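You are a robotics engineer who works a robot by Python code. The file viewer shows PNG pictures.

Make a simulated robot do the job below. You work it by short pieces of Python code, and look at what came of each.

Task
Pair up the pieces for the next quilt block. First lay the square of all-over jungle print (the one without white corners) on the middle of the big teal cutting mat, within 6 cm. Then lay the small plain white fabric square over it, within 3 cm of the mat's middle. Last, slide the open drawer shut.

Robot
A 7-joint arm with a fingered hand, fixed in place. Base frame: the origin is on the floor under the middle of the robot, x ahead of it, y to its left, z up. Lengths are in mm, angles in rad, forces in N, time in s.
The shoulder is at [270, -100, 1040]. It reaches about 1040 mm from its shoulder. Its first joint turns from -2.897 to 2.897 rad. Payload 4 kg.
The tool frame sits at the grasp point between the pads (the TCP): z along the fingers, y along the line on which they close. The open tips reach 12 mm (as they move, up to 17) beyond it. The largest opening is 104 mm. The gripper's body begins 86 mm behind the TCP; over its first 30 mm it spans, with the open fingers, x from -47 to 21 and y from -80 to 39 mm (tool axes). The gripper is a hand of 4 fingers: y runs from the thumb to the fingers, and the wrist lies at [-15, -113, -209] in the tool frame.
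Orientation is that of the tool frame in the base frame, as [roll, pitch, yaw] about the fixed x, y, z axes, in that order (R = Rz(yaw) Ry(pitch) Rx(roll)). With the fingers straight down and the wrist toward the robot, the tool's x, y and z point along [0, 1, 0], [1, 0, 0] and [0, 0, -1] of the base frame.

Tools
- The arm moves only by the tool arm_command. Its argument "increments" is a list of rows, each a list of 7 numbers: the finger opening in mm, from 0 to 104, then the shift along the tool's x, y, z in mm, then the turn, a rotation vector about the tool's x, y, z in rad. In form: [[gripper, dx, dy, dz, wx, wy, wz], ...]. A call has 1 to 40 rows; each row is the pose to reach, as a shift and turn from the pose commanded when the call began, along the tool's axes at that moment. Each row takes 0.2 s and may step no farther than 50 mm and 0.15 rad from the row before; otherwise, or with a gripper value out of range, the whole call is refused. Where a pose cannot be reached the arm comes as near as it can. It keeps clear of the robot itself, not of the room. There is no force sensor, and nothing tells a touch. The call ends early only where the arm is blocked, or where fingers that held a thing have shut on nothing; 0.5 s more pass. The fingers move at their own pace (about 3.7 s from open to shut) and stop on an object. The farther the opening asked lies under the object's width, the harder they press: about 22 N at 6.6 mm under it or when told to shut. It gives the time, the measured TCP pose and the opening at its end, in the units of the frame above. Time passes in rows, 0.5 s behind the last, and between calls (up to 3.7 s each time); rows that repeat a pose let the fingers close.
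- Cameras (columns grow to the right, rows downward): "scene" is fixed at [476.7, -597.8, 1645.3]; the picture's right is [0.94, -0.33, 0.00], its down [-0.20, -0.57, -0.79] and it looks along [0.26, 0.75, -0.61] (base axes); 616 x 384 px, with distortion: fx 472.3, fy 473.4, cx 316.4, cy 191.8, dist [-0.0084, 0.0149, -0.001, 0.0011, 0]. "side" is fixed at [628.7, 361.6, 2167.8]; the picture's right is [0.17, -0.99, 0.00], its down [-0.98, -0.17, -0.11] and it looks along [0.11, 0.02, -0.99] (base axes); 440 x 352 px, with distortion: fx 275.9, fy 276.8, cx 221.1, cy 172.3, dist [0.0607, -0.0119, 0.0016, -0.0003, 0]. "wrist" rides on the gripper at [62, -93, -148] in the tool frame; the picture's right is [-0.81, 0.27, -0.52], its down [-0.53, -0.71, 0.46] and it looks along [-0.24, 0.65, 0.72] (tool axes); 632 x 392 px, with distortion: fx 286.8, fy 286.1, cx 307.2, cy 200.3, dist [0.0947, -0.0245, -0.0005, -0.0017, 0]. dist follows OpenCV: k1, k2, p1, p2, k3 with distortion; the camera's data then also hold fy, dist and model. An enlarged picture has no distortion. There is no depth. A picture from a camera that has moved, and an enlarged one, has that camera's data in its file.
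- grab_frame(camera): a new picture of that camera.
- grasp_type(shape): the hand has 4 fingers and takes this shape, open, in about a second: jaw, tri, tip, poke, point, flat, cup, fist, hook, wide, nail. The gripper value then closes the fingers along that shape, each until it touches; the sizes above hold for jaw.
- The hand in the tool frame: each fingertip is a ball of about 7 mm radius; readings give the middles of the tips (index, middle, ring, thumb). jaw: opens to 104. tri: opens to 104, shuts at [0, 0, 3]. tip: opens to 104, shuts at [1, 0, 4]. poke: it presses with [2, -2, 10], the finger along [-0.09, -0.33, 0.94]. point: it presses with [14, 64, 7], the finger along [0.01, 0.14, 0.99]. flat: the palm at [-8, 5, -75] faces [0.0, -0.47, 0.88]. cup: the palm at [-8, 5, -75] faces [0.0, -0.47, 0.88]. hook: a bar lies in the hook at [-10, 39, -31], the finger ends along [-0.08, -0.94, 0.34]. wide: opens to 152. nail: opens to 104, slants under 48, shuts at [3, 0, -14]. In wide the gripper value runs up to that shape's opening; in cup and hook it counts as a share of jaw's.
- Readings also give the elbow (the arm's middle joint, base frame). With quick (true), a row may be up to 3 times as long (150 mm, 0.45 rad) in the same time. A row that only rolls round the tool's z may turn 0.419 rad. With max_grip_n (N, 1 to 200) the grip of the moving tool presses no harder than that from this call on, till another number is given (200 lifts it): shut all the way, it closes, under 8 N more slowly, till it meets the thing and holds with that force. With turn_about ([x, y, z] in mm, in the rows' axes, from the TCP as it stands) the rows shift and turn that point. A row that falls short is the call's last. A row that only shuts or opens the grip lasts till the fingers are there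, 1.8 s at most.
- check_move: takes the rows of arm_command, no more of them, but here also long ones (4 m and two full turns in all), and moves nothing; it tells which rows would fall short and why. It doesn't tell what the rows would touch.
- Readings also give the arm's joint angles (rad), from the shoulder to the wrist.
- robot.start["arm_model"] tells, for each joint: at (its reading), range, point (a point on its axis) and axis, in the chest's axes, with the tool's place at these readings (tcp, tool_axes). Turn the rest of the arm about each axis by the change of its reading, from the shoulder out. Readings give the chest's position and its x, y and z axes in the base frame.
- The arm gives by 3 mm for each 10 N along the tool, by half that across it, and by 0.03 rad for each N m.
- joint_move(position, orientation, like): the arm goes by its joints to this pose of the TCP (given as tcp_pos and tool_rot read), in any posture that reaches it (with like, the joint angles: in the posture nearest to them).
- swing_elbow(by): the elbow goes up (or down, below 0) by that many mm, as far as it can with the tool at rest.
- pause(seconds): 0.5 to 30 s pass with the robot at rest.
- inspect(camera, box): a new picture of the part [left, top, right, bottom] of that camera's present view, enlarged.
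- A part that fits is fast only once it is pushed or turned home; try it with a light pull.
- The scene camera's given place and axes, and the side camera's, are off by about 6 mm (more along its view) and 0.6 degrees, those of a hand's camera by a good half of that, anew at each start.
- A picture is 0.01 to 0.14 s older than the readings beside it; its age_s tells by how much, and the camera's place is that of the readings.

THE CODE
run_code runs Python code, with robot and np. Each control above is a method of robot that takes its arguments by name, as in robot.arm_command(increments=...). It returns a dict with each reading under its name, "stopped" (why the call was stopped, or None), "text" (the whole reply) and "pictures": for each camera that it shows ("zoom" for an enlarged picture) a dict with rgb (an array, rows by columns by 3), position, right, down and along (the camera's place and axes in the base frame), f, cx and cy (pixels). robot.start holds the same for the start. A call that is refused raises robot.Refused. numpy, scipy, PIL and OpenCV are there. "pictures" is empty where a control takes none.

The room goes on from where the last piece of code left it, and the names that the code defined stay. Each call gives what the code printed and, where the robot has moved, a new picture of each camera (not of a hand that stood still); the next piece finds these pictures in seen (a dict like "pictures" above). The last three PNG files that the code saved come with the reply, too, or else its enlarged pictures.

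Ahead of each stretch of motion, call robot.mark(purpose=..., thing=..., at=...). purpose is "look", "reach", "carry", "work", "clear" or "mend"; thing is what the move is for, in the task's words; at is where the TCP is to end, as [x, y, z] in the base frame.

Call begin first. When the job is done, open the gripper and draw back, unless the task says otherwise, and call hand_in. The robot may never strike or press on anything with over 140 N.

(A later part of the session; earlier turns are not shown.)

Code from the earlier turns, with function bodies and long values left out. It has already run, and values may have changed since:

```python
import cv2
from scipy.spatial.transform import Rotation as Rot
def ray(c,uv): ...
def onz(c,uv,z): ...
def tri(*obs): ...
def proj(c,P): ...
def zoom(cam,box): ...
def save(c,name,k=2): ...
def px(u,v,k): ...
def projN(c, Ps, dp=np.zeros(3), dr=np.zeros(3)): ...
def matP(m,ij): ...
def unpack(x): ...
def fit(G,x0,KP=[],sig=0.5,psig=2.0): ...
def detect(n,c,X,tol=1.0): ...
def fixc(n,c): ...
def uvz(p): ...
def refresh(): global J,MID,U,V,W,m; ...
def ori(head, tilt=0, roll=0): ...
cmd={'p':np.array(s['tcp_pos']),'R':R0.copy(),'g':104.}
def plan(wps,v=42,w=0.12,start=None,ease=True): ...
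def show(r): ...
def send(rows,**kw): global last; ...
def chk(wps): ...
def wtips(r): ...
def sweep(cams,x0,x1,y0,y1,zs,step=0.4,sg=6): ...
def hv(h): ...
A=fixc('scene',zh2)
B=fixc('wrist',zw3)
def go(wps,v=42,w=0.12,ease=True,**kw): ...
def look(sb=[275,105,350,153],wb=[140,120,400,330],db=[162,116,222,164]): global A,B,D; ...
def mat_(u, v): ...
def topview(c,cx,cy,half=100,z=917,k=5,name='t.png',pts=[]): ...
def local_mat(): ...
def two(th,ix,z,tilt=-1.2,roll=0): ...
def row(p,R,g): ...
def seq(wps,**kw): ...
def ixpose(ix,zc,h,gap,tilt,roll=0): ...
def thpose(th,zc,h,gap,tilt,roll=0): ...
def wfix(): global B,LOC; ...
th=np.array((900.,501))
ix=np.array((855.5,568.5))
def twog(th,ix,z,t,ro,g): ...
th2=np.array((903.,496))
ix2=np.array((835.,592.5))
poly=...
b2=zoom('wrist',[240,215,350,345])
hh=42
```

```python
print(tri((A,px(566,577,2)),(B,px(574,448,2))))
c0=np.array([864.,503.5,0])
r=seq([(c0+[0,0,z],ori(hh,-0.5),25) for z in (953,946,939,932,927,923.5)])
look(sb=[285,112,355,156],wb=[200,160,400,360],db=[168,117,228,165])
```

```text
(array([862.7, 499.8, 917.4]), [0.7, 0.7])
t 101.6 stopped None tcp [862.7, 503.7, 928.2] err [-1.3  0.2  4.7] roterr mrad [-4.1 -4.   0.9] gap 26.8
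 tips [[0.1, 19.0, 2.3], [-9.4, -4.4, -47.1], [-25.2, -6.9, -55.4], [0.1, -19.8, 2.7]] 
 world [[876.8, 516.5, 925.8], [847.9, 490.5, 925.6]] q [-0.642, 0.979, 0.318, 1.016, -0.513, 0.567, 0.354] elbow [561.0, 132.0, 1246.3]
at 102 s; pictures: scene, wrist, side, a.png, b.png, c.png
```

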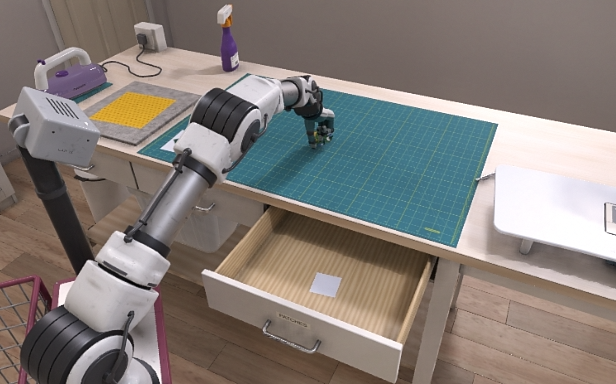

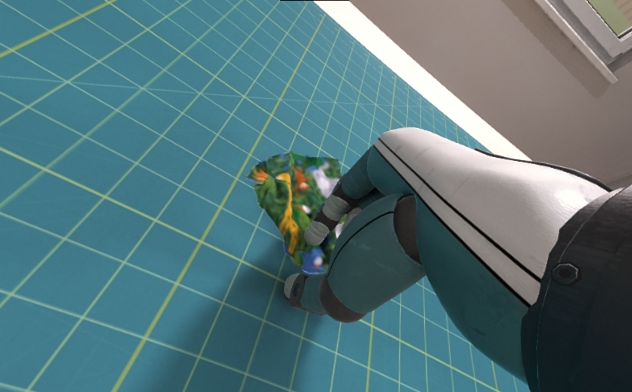

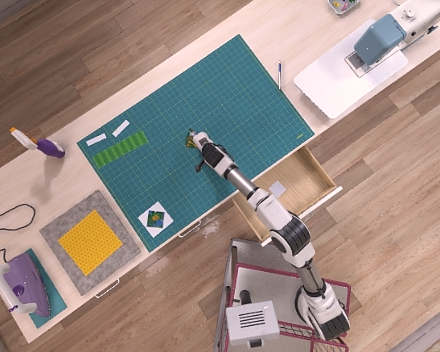

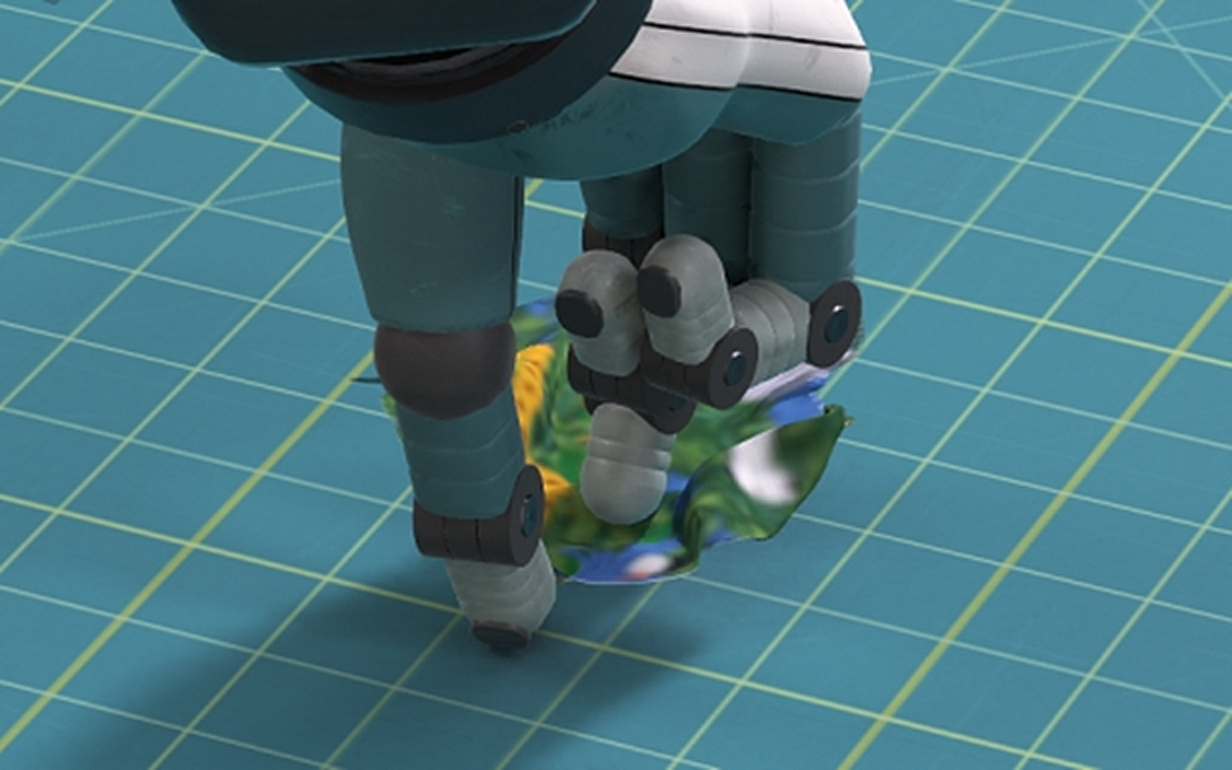

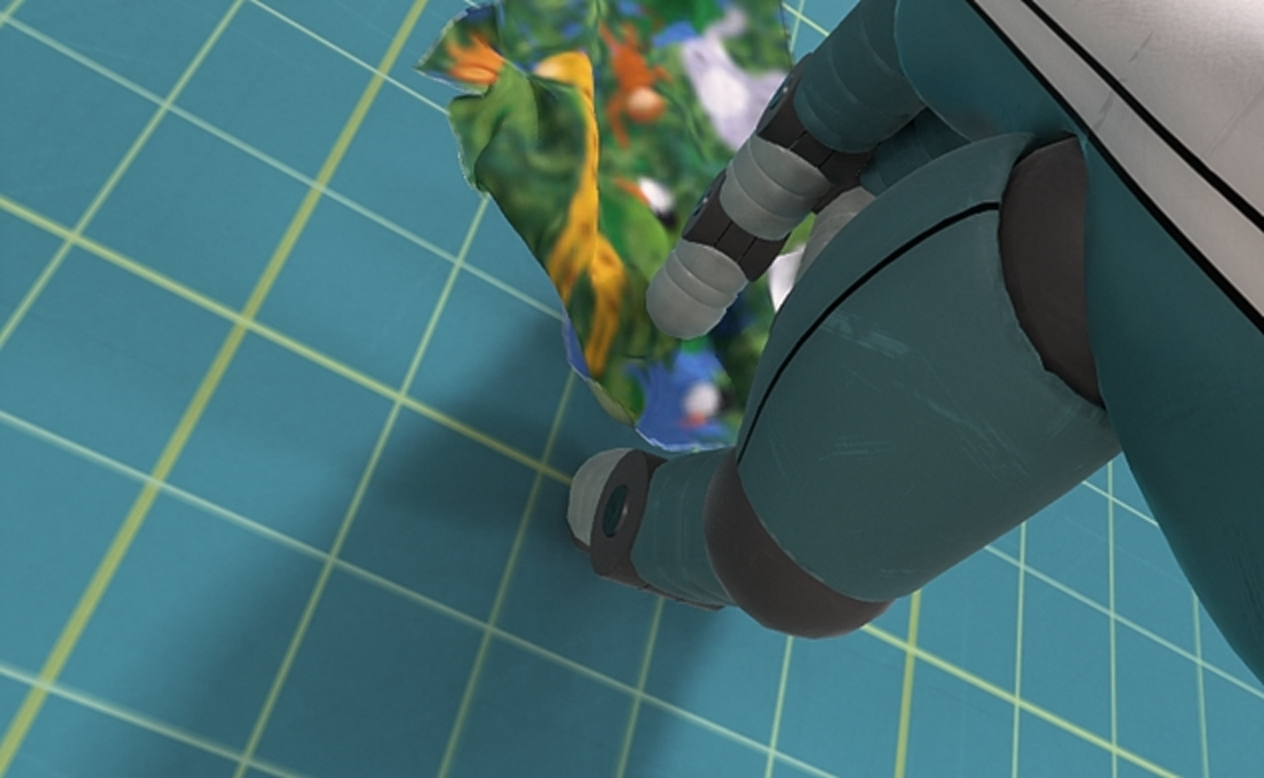

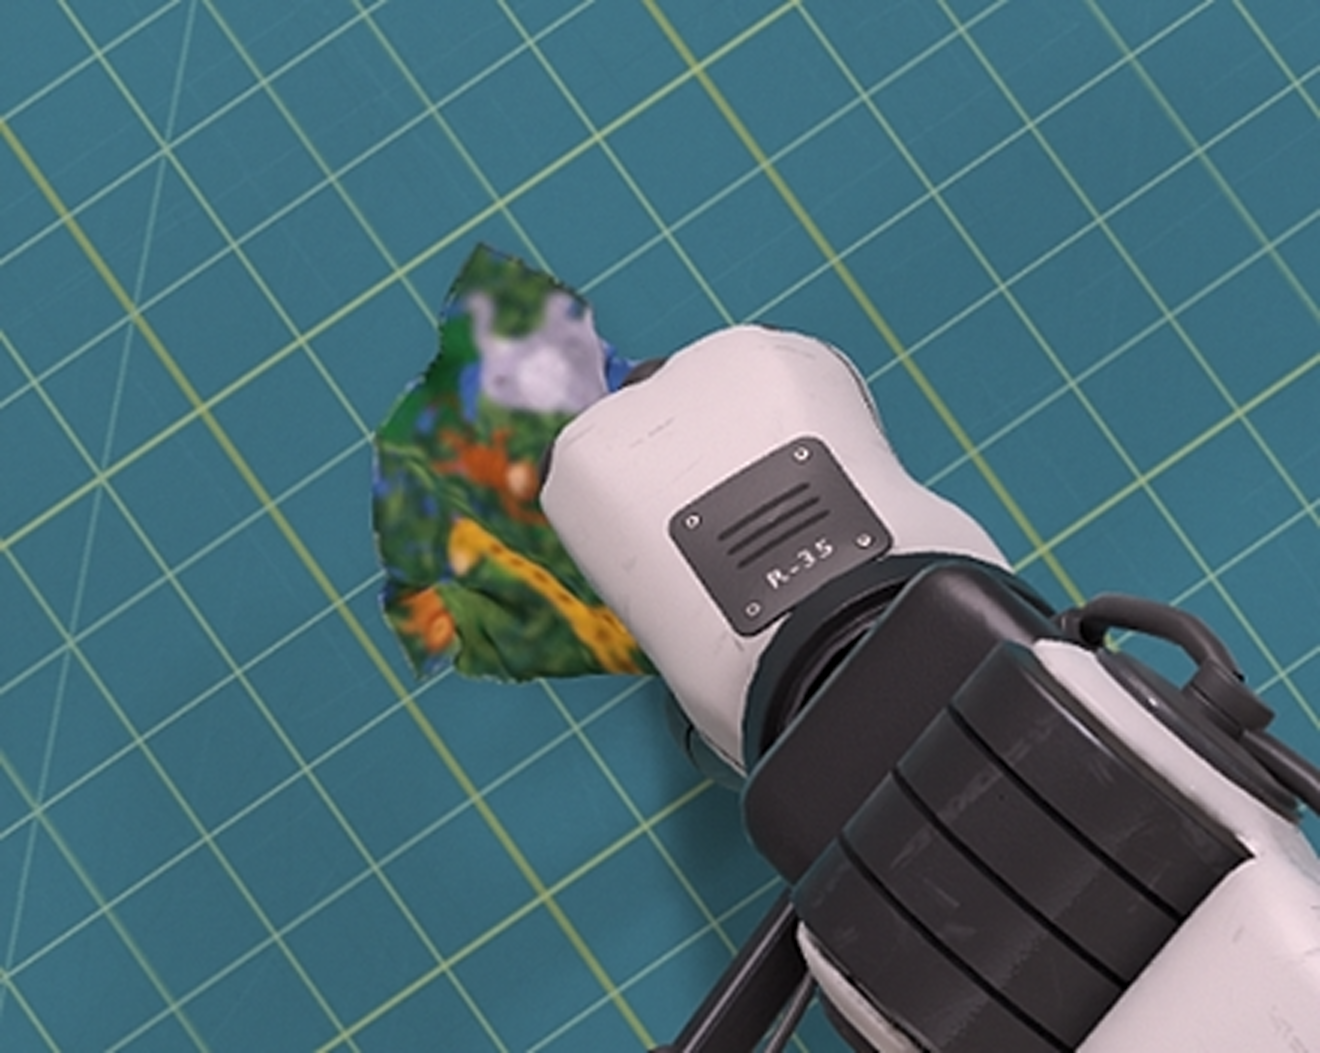

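```python
r=seq([(c0+[0,0,922.5],ori(hh,-0.7),21),(c0+[0,0,922.5],ori(hh,-0.7),0)],max_grip_n=7)
look(sb=[285,112,355,156],wb=[200,160,400,360],db=[168,117,228,165])
```

```text
t 102.5 stopped None tcp [862.7, 502.8, 926.3] err [-1.3 -0.7  3.8] roterr mrad [-1.6 -3.   0.9] gap 20.5
 tips [[0.8, 10.4, 1.4], [-7.7, -4.4, -51.9], [-25.0, -7.3, -61.2], [0.7, -11.6, -0.1]] 
 world [[869.9, 510.3, 924.8], [853.6, 495.6, 926.5]] q [-0.642, 0.983, 0.318, 1.011, -0.513, 0.571, 0.353] elbow [562.8, 134.2, 1243.5]
at 103 s; pictures: scene, wrist, side, a.png, b.png, c.png
```

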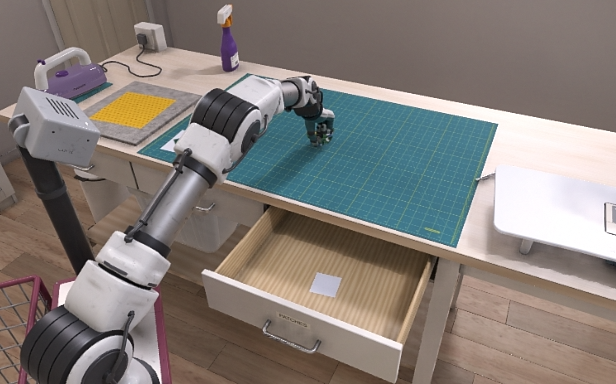

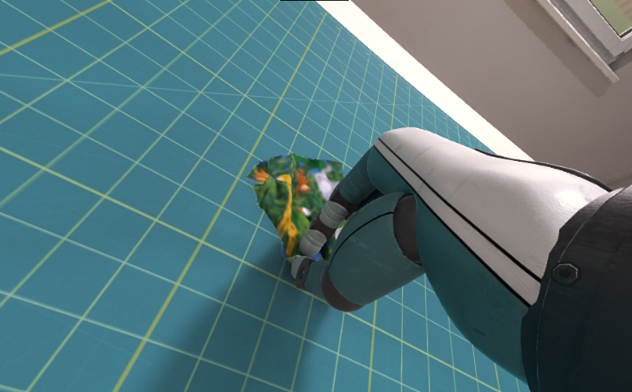

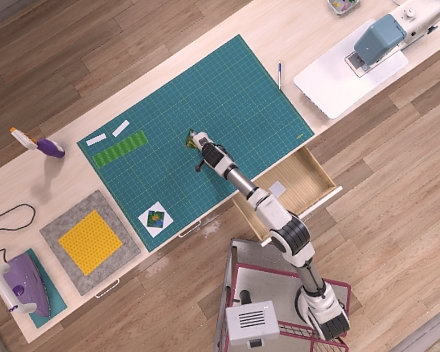

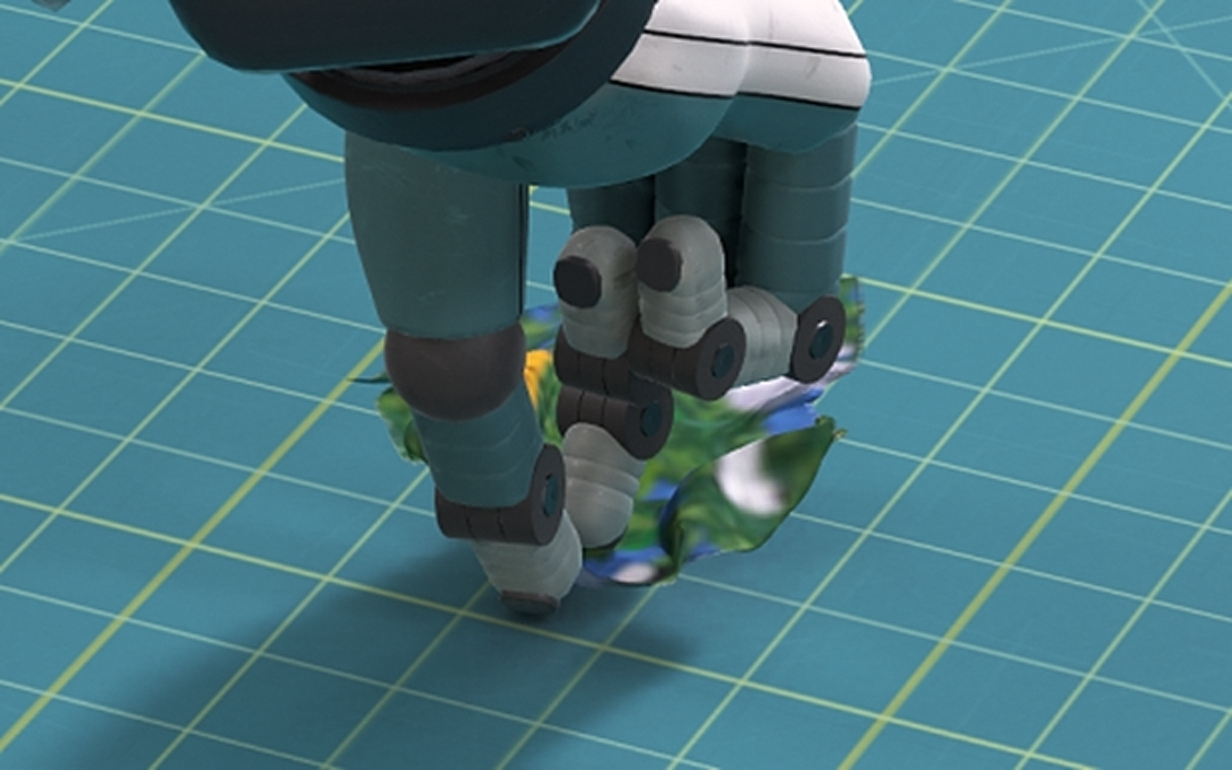

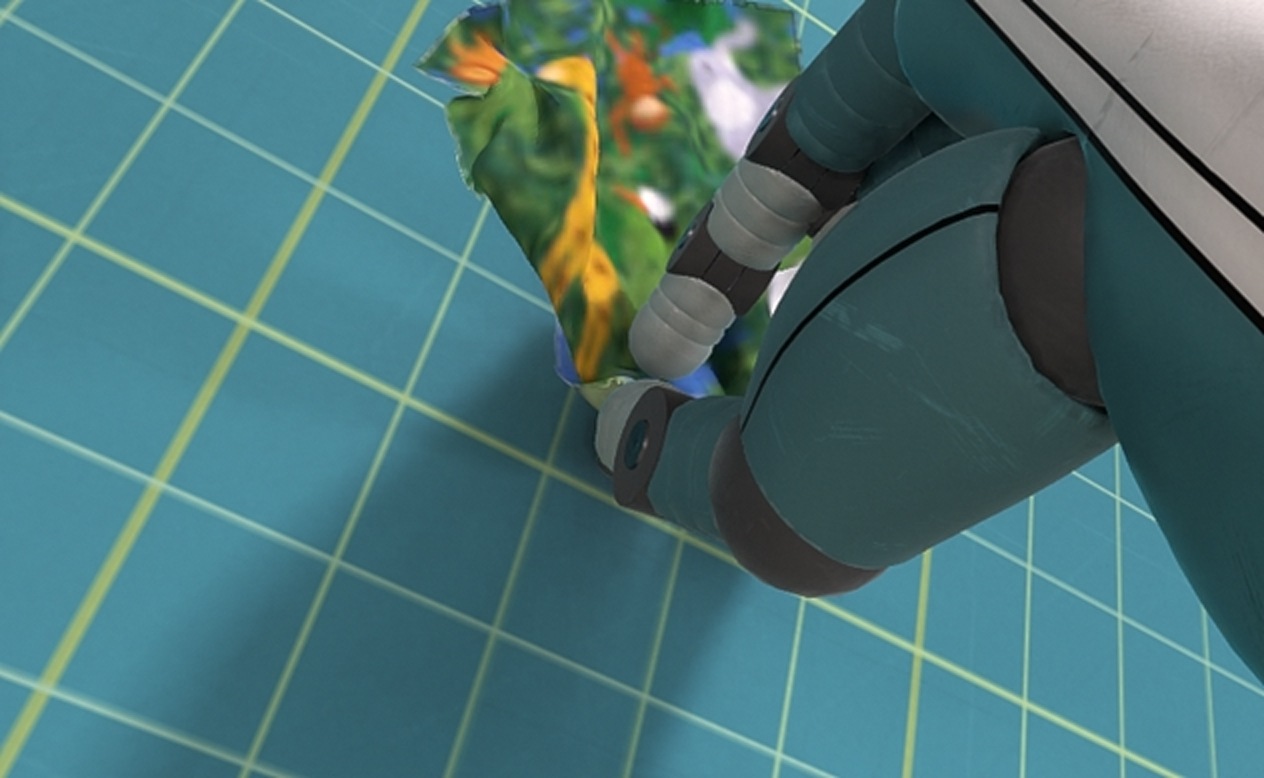

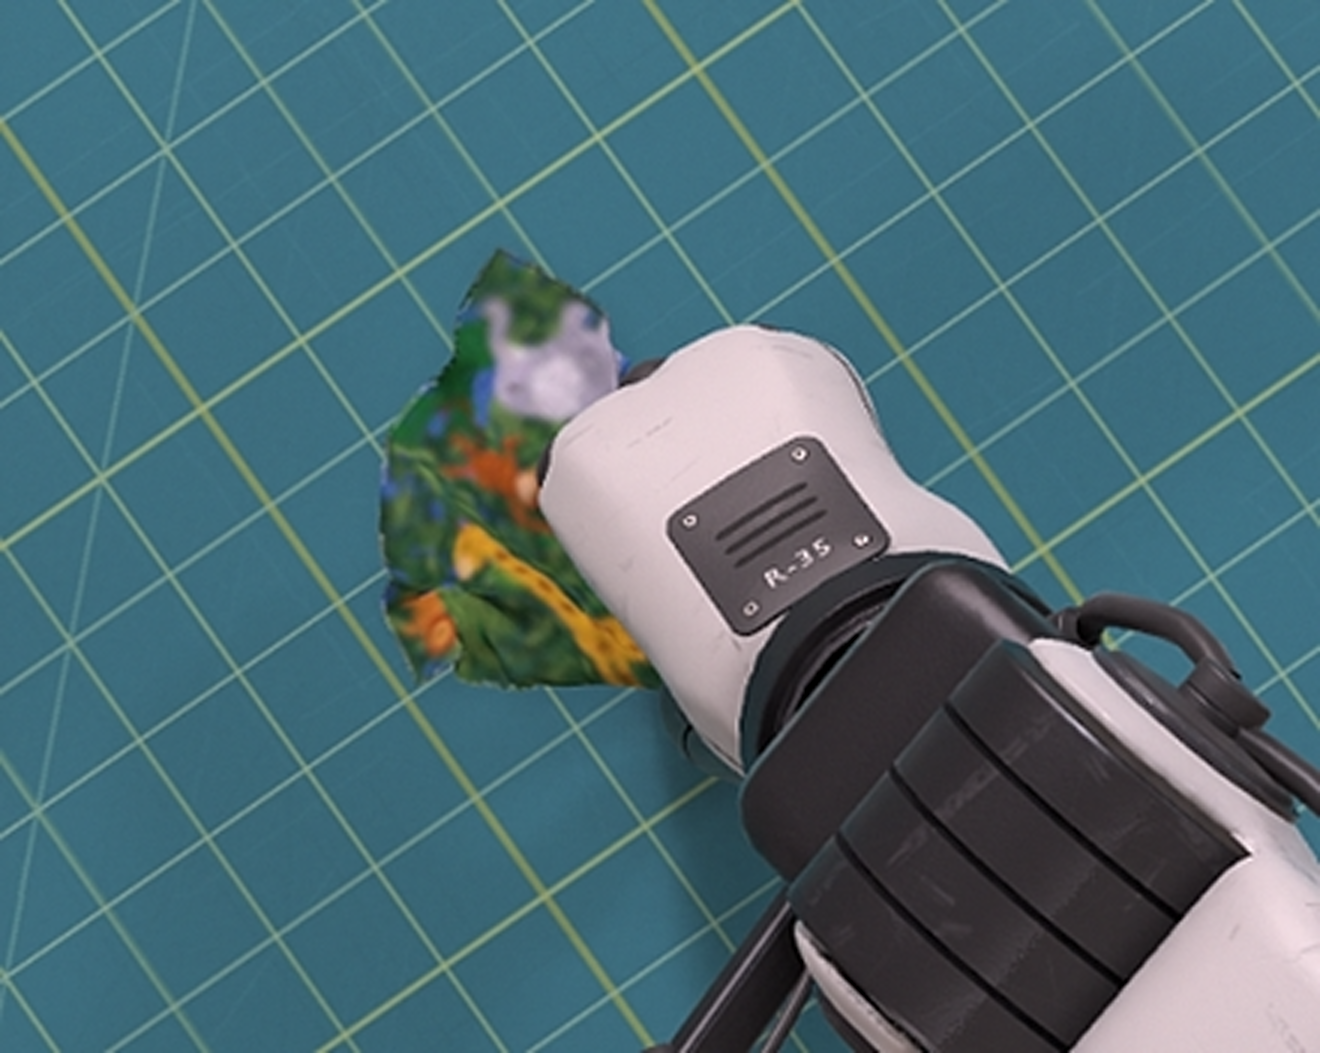

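```python
r=send([[0,0,0,0,0,0,0]],max_grip_n=14)
look(sb=[285,112,355,156],wb=[200,160,400,360],db=[168,117,228,165])
```

```text
t 103.4 stopped None tcp [863.7, 504.3, 926.5] err [-0.3  0.8  4. ] roterr mrad [-3.6 -2.   0.9] gap 10.9
 tips [[1.8, 6.3, 1.5], [-8.1, -2.5, -57.6], [-25.0, -4.0, -65.0], [1.1, -4.1, -0.2]] 
 world [[867.2, 509.8, 924.9], [859.9, 502.4, 926.7]] q [-0.642, 0.981, 0.318, 1.012, -0.513, 0.567, 0.354] elbow [562.8, 134.2, 1243.5]
at 103 s; pictures: scene, wrist, side, a.png, b.png, c.png
```

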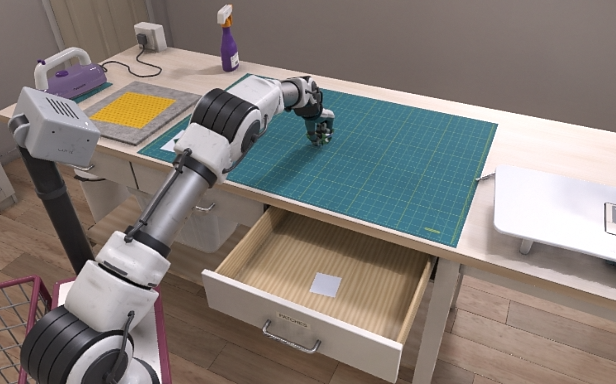

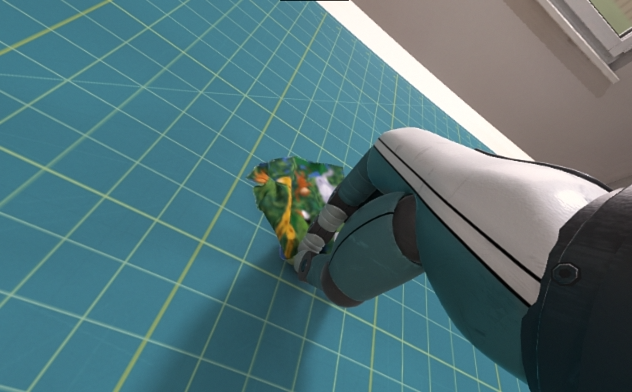

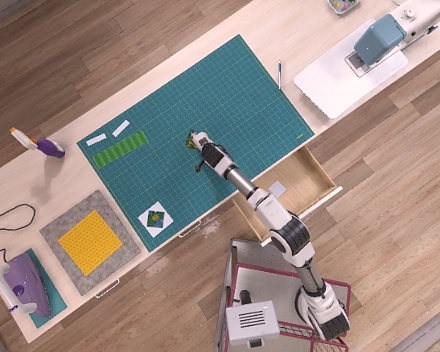

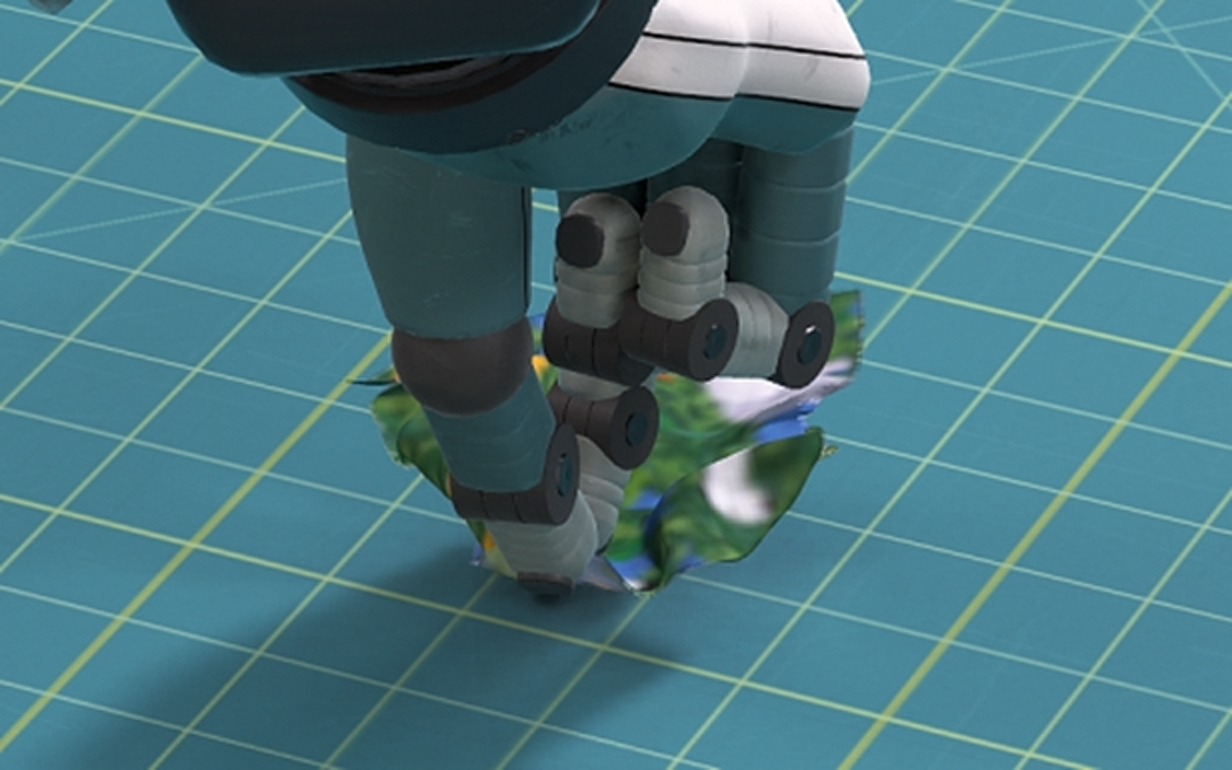

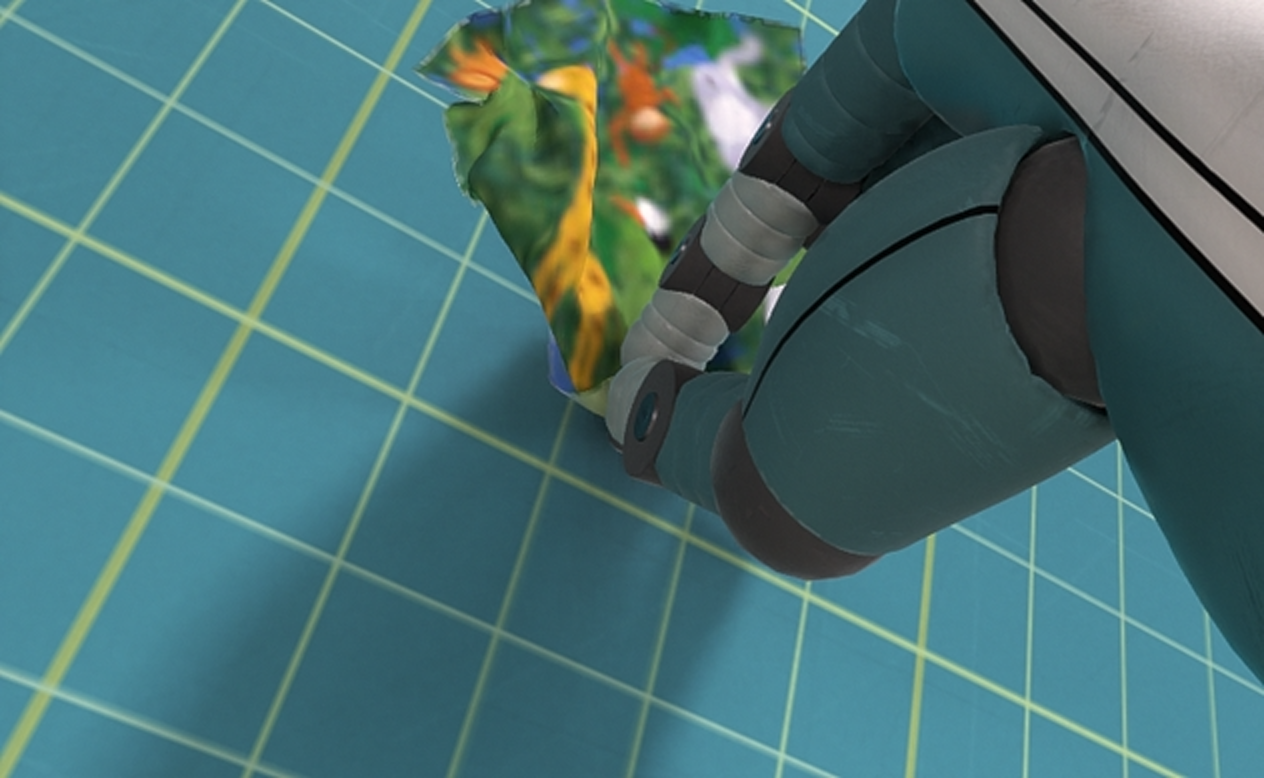

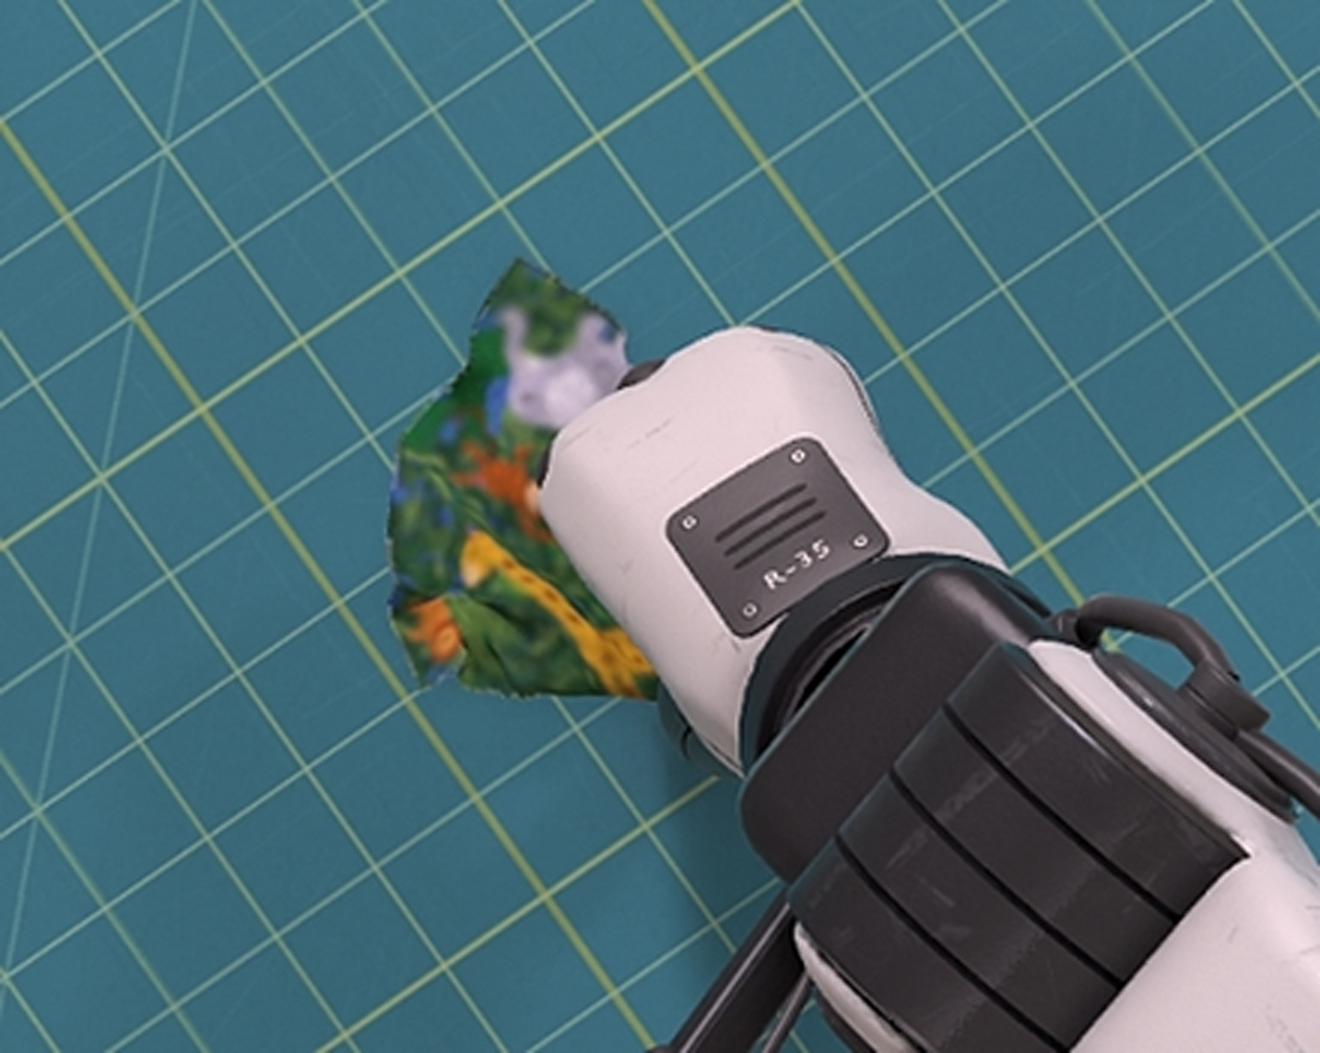

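```python
r=go([(c0+[0,0,940],ori(hh,0),0),(c0+[-6,-6,972],ori(hh,8),0)],v=10)
look(sb=[280,108,355,156],wb=[180,160,420,370],db=[168,117,228,165])
```

```text
t 104.8 stopped stopped in row 6: the held thing left the tool; the commanded pose is now the measured one tcp [861.7, 502.4, 957.1] err [  3.7   4.9 -14.9] roterr mrad [91.  -2.2  1.6] gap 0.0
 tips [[1.0, 5.8, 4.0], [-8.8, -4.2, -47.9], [-24.8, -7.1, -56.4], [0.3, -6.6, 2.8]] 
 world [[865.5, 507.1, 953.4], [856.7, 498.3, 954.0]] q [-0.639, 0.915, 0.304, 1.075, -0.517, 0.515, 0.375] elbow [551.1, 124.6, 1267.5]
time_s: 104.8
tcp_pos: [861.7, 502.4, 957.1]
tool_rot: [3.093, 0.002, 2.302]
finger_gap: 0.0
shape: tip
fingertips: [[1.0, 5.8, 4.0], [-8.8, -4.2, -47.9], [-24.8, -7.1, -56.4], [0.3, -6.6, 2.8]]
joint angles: [-0.639, 0.915, 0.304, 1.075, -0.517, 0.515, 0.375]
elbow: [551.1, 124.6, 1267.5]
joints allow a turn about the tool's z of: [1.222, -1.047]
chest position: [271.0, 1.5, 1038.5]
chest axes: [[1.0, 0.0, -0.0018], [0.0, 1.0, -0.0004], [0.0018, 0.0004, 1.0]]
stopped in row 6: the held thing left the tool; the commanded pose is now the measured one
at 105 s; pictures: scene, wrist, side, a.png, b.png, c.png
```

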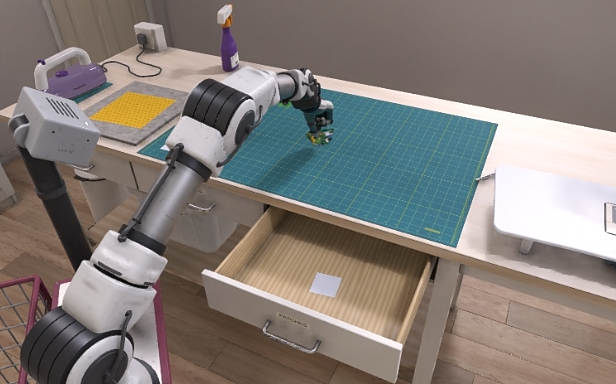

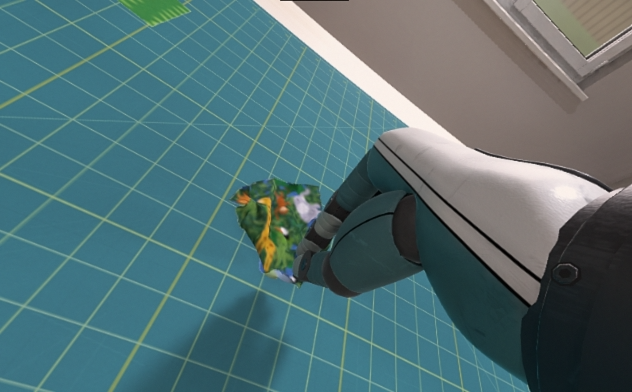

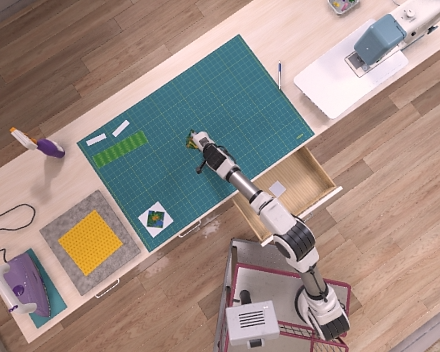

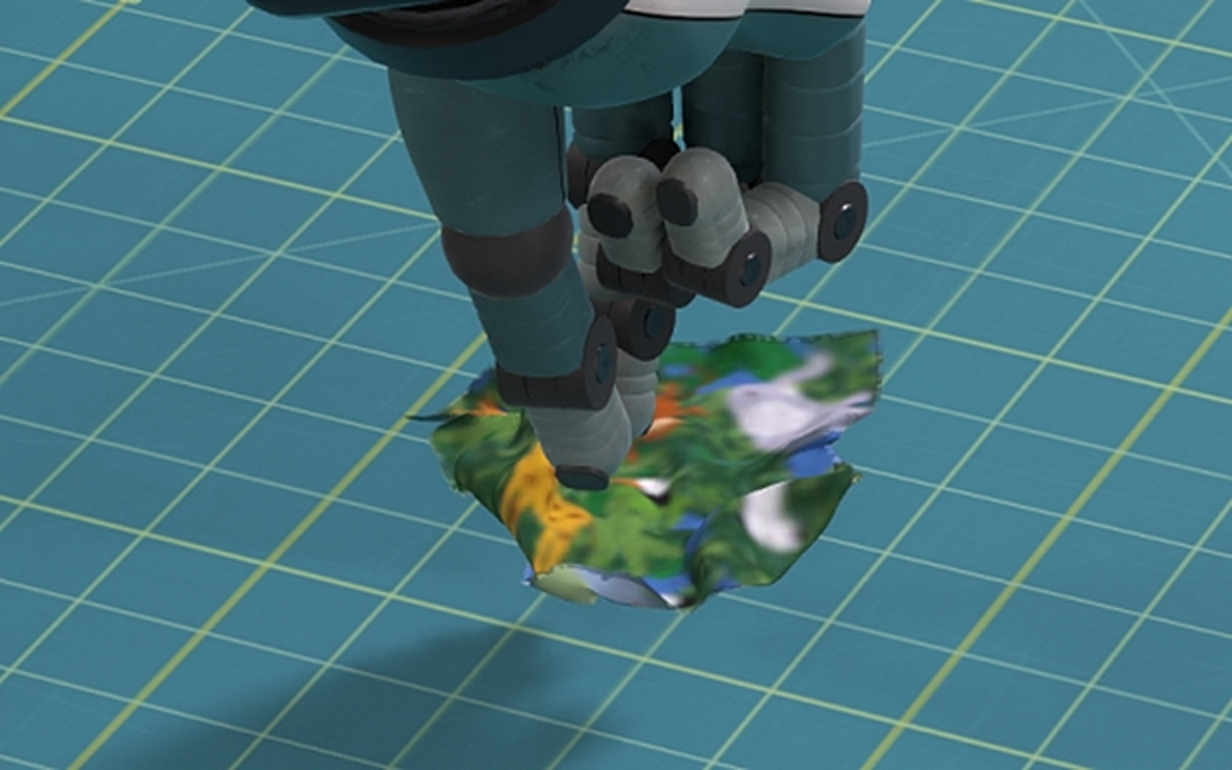

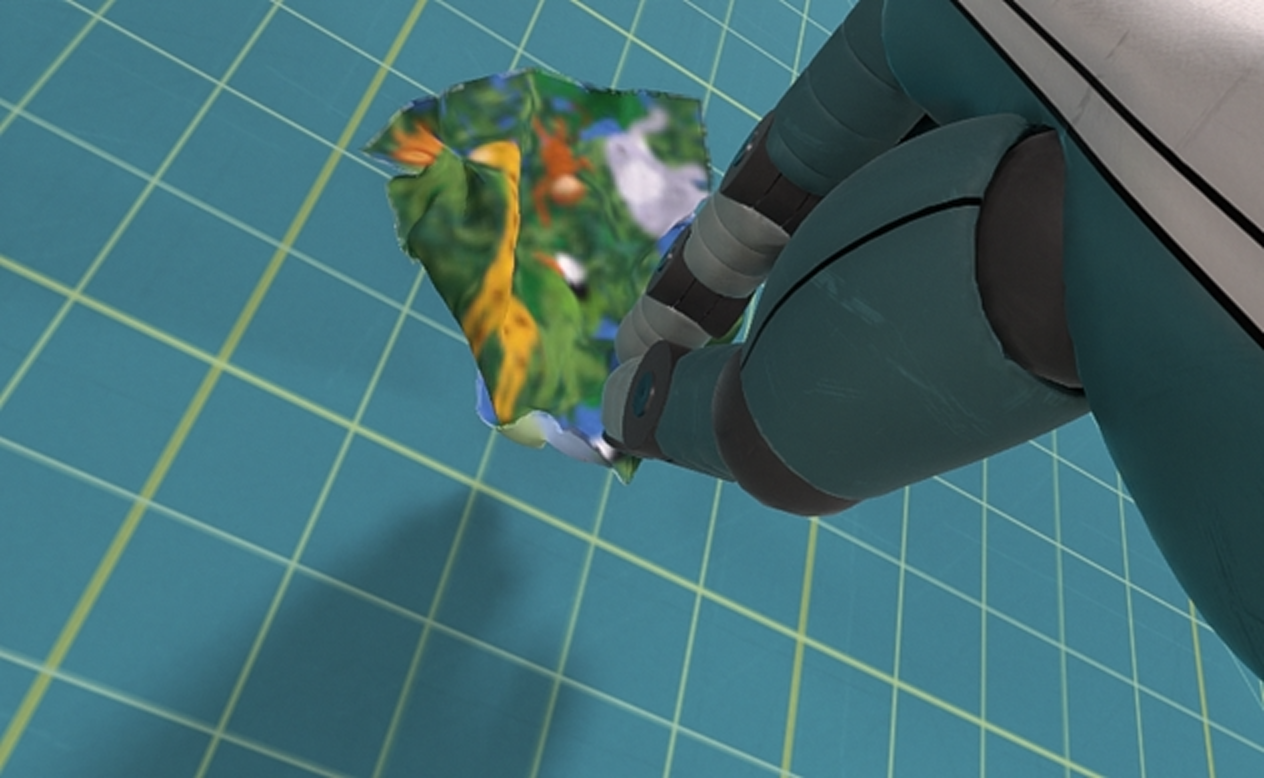

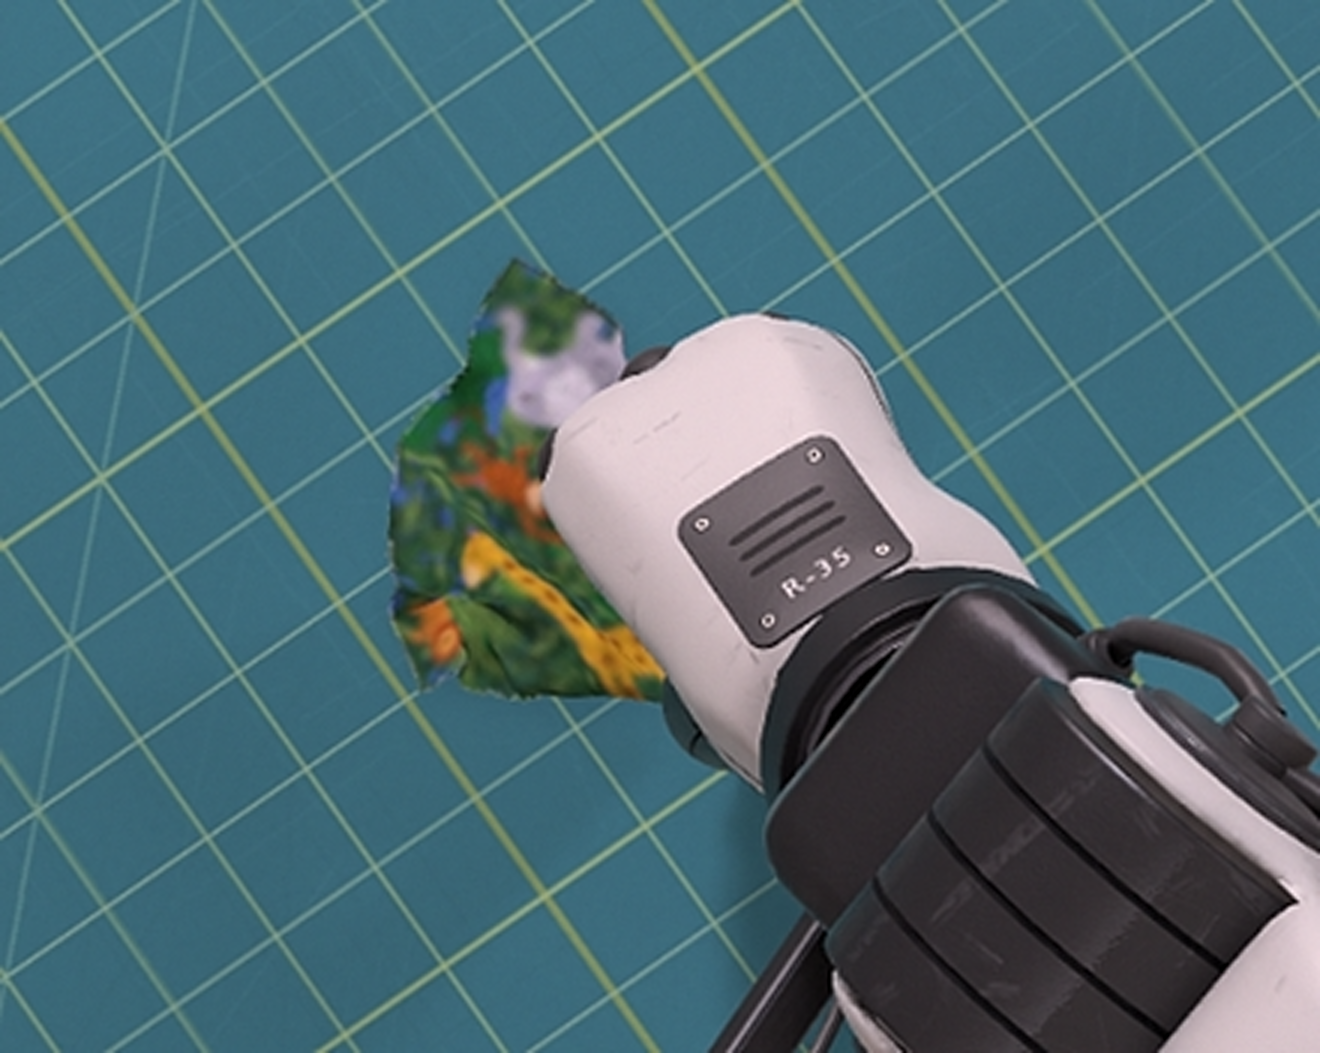

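```python
import re,ast
def resync():
    t=robot.check_move(increments=[[cmd['g'],0,0,0,0,0,0]])['text'];T=np.array(ast.literal_eval(t.split('frame): ')[1].split('\n')[0]))
    cmd['R']=Rot.from_euler('xyz',last['tool_rot']).as_matrix()
    cmd['p']=(T-np.array(last['fingertips'])@cmd['R'].T).mean(0);print('cmd',cmd['p'],last['tcp_pos'])
resync()
print('j2',onz(D,px(516,258,3),922),'pin',onz(D,px(535,310,3),918),'giraffe body',onz(D,px(595,650,3),926),'j1',onz(D,px(421,690,3),925))
ix=np.array([927.,557.]);hh=22
robot.mark(purpose='mend',thing='square of all-over jungle print',at=ixpose(ix,923,hh,104,0.6)[0].round(1).tolist())
r=go([ixpose(ix,952,hh,56,0.8)],v=20,max_grip_n=200)
look(sb=[280,108,355,156],wb=[170,130,430,390],db=[168,117,228,165])
```

```text
cmd [861.8 502.  958. ] [861.7, 502.4, 957.1]
j2 [939.5 562.7 922. ] pin [930.2 557.4 918. ] giraffe body [859.2 530.8 926. ] j1 [845.1 565.1 925. ]
t 107.7 stopped None tcp [894.9, 544.7, 954.9] err [ 0.1  0.7 -0.1] roterr mrad [-2.6  3.1 -4.2] gap 54.4
 tips [[-0.7, 35.1, 4.3], [-9.0, -3.0, -46.8], [-24.8, -7.1, -56.4], [0.1, -36.1, 3.1]] 
 world [[927.7, 557.4, 951.2], [861.5, 531.2, 951.2]] q [-0.812, 1.162, 0.129, 0.539, -0.504, 0.878, 0.653] elbow [542.0, 197.7, 1171.1]
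at 108 s; pictures: scene, wrist, side, a.png, b.png, c.png
```

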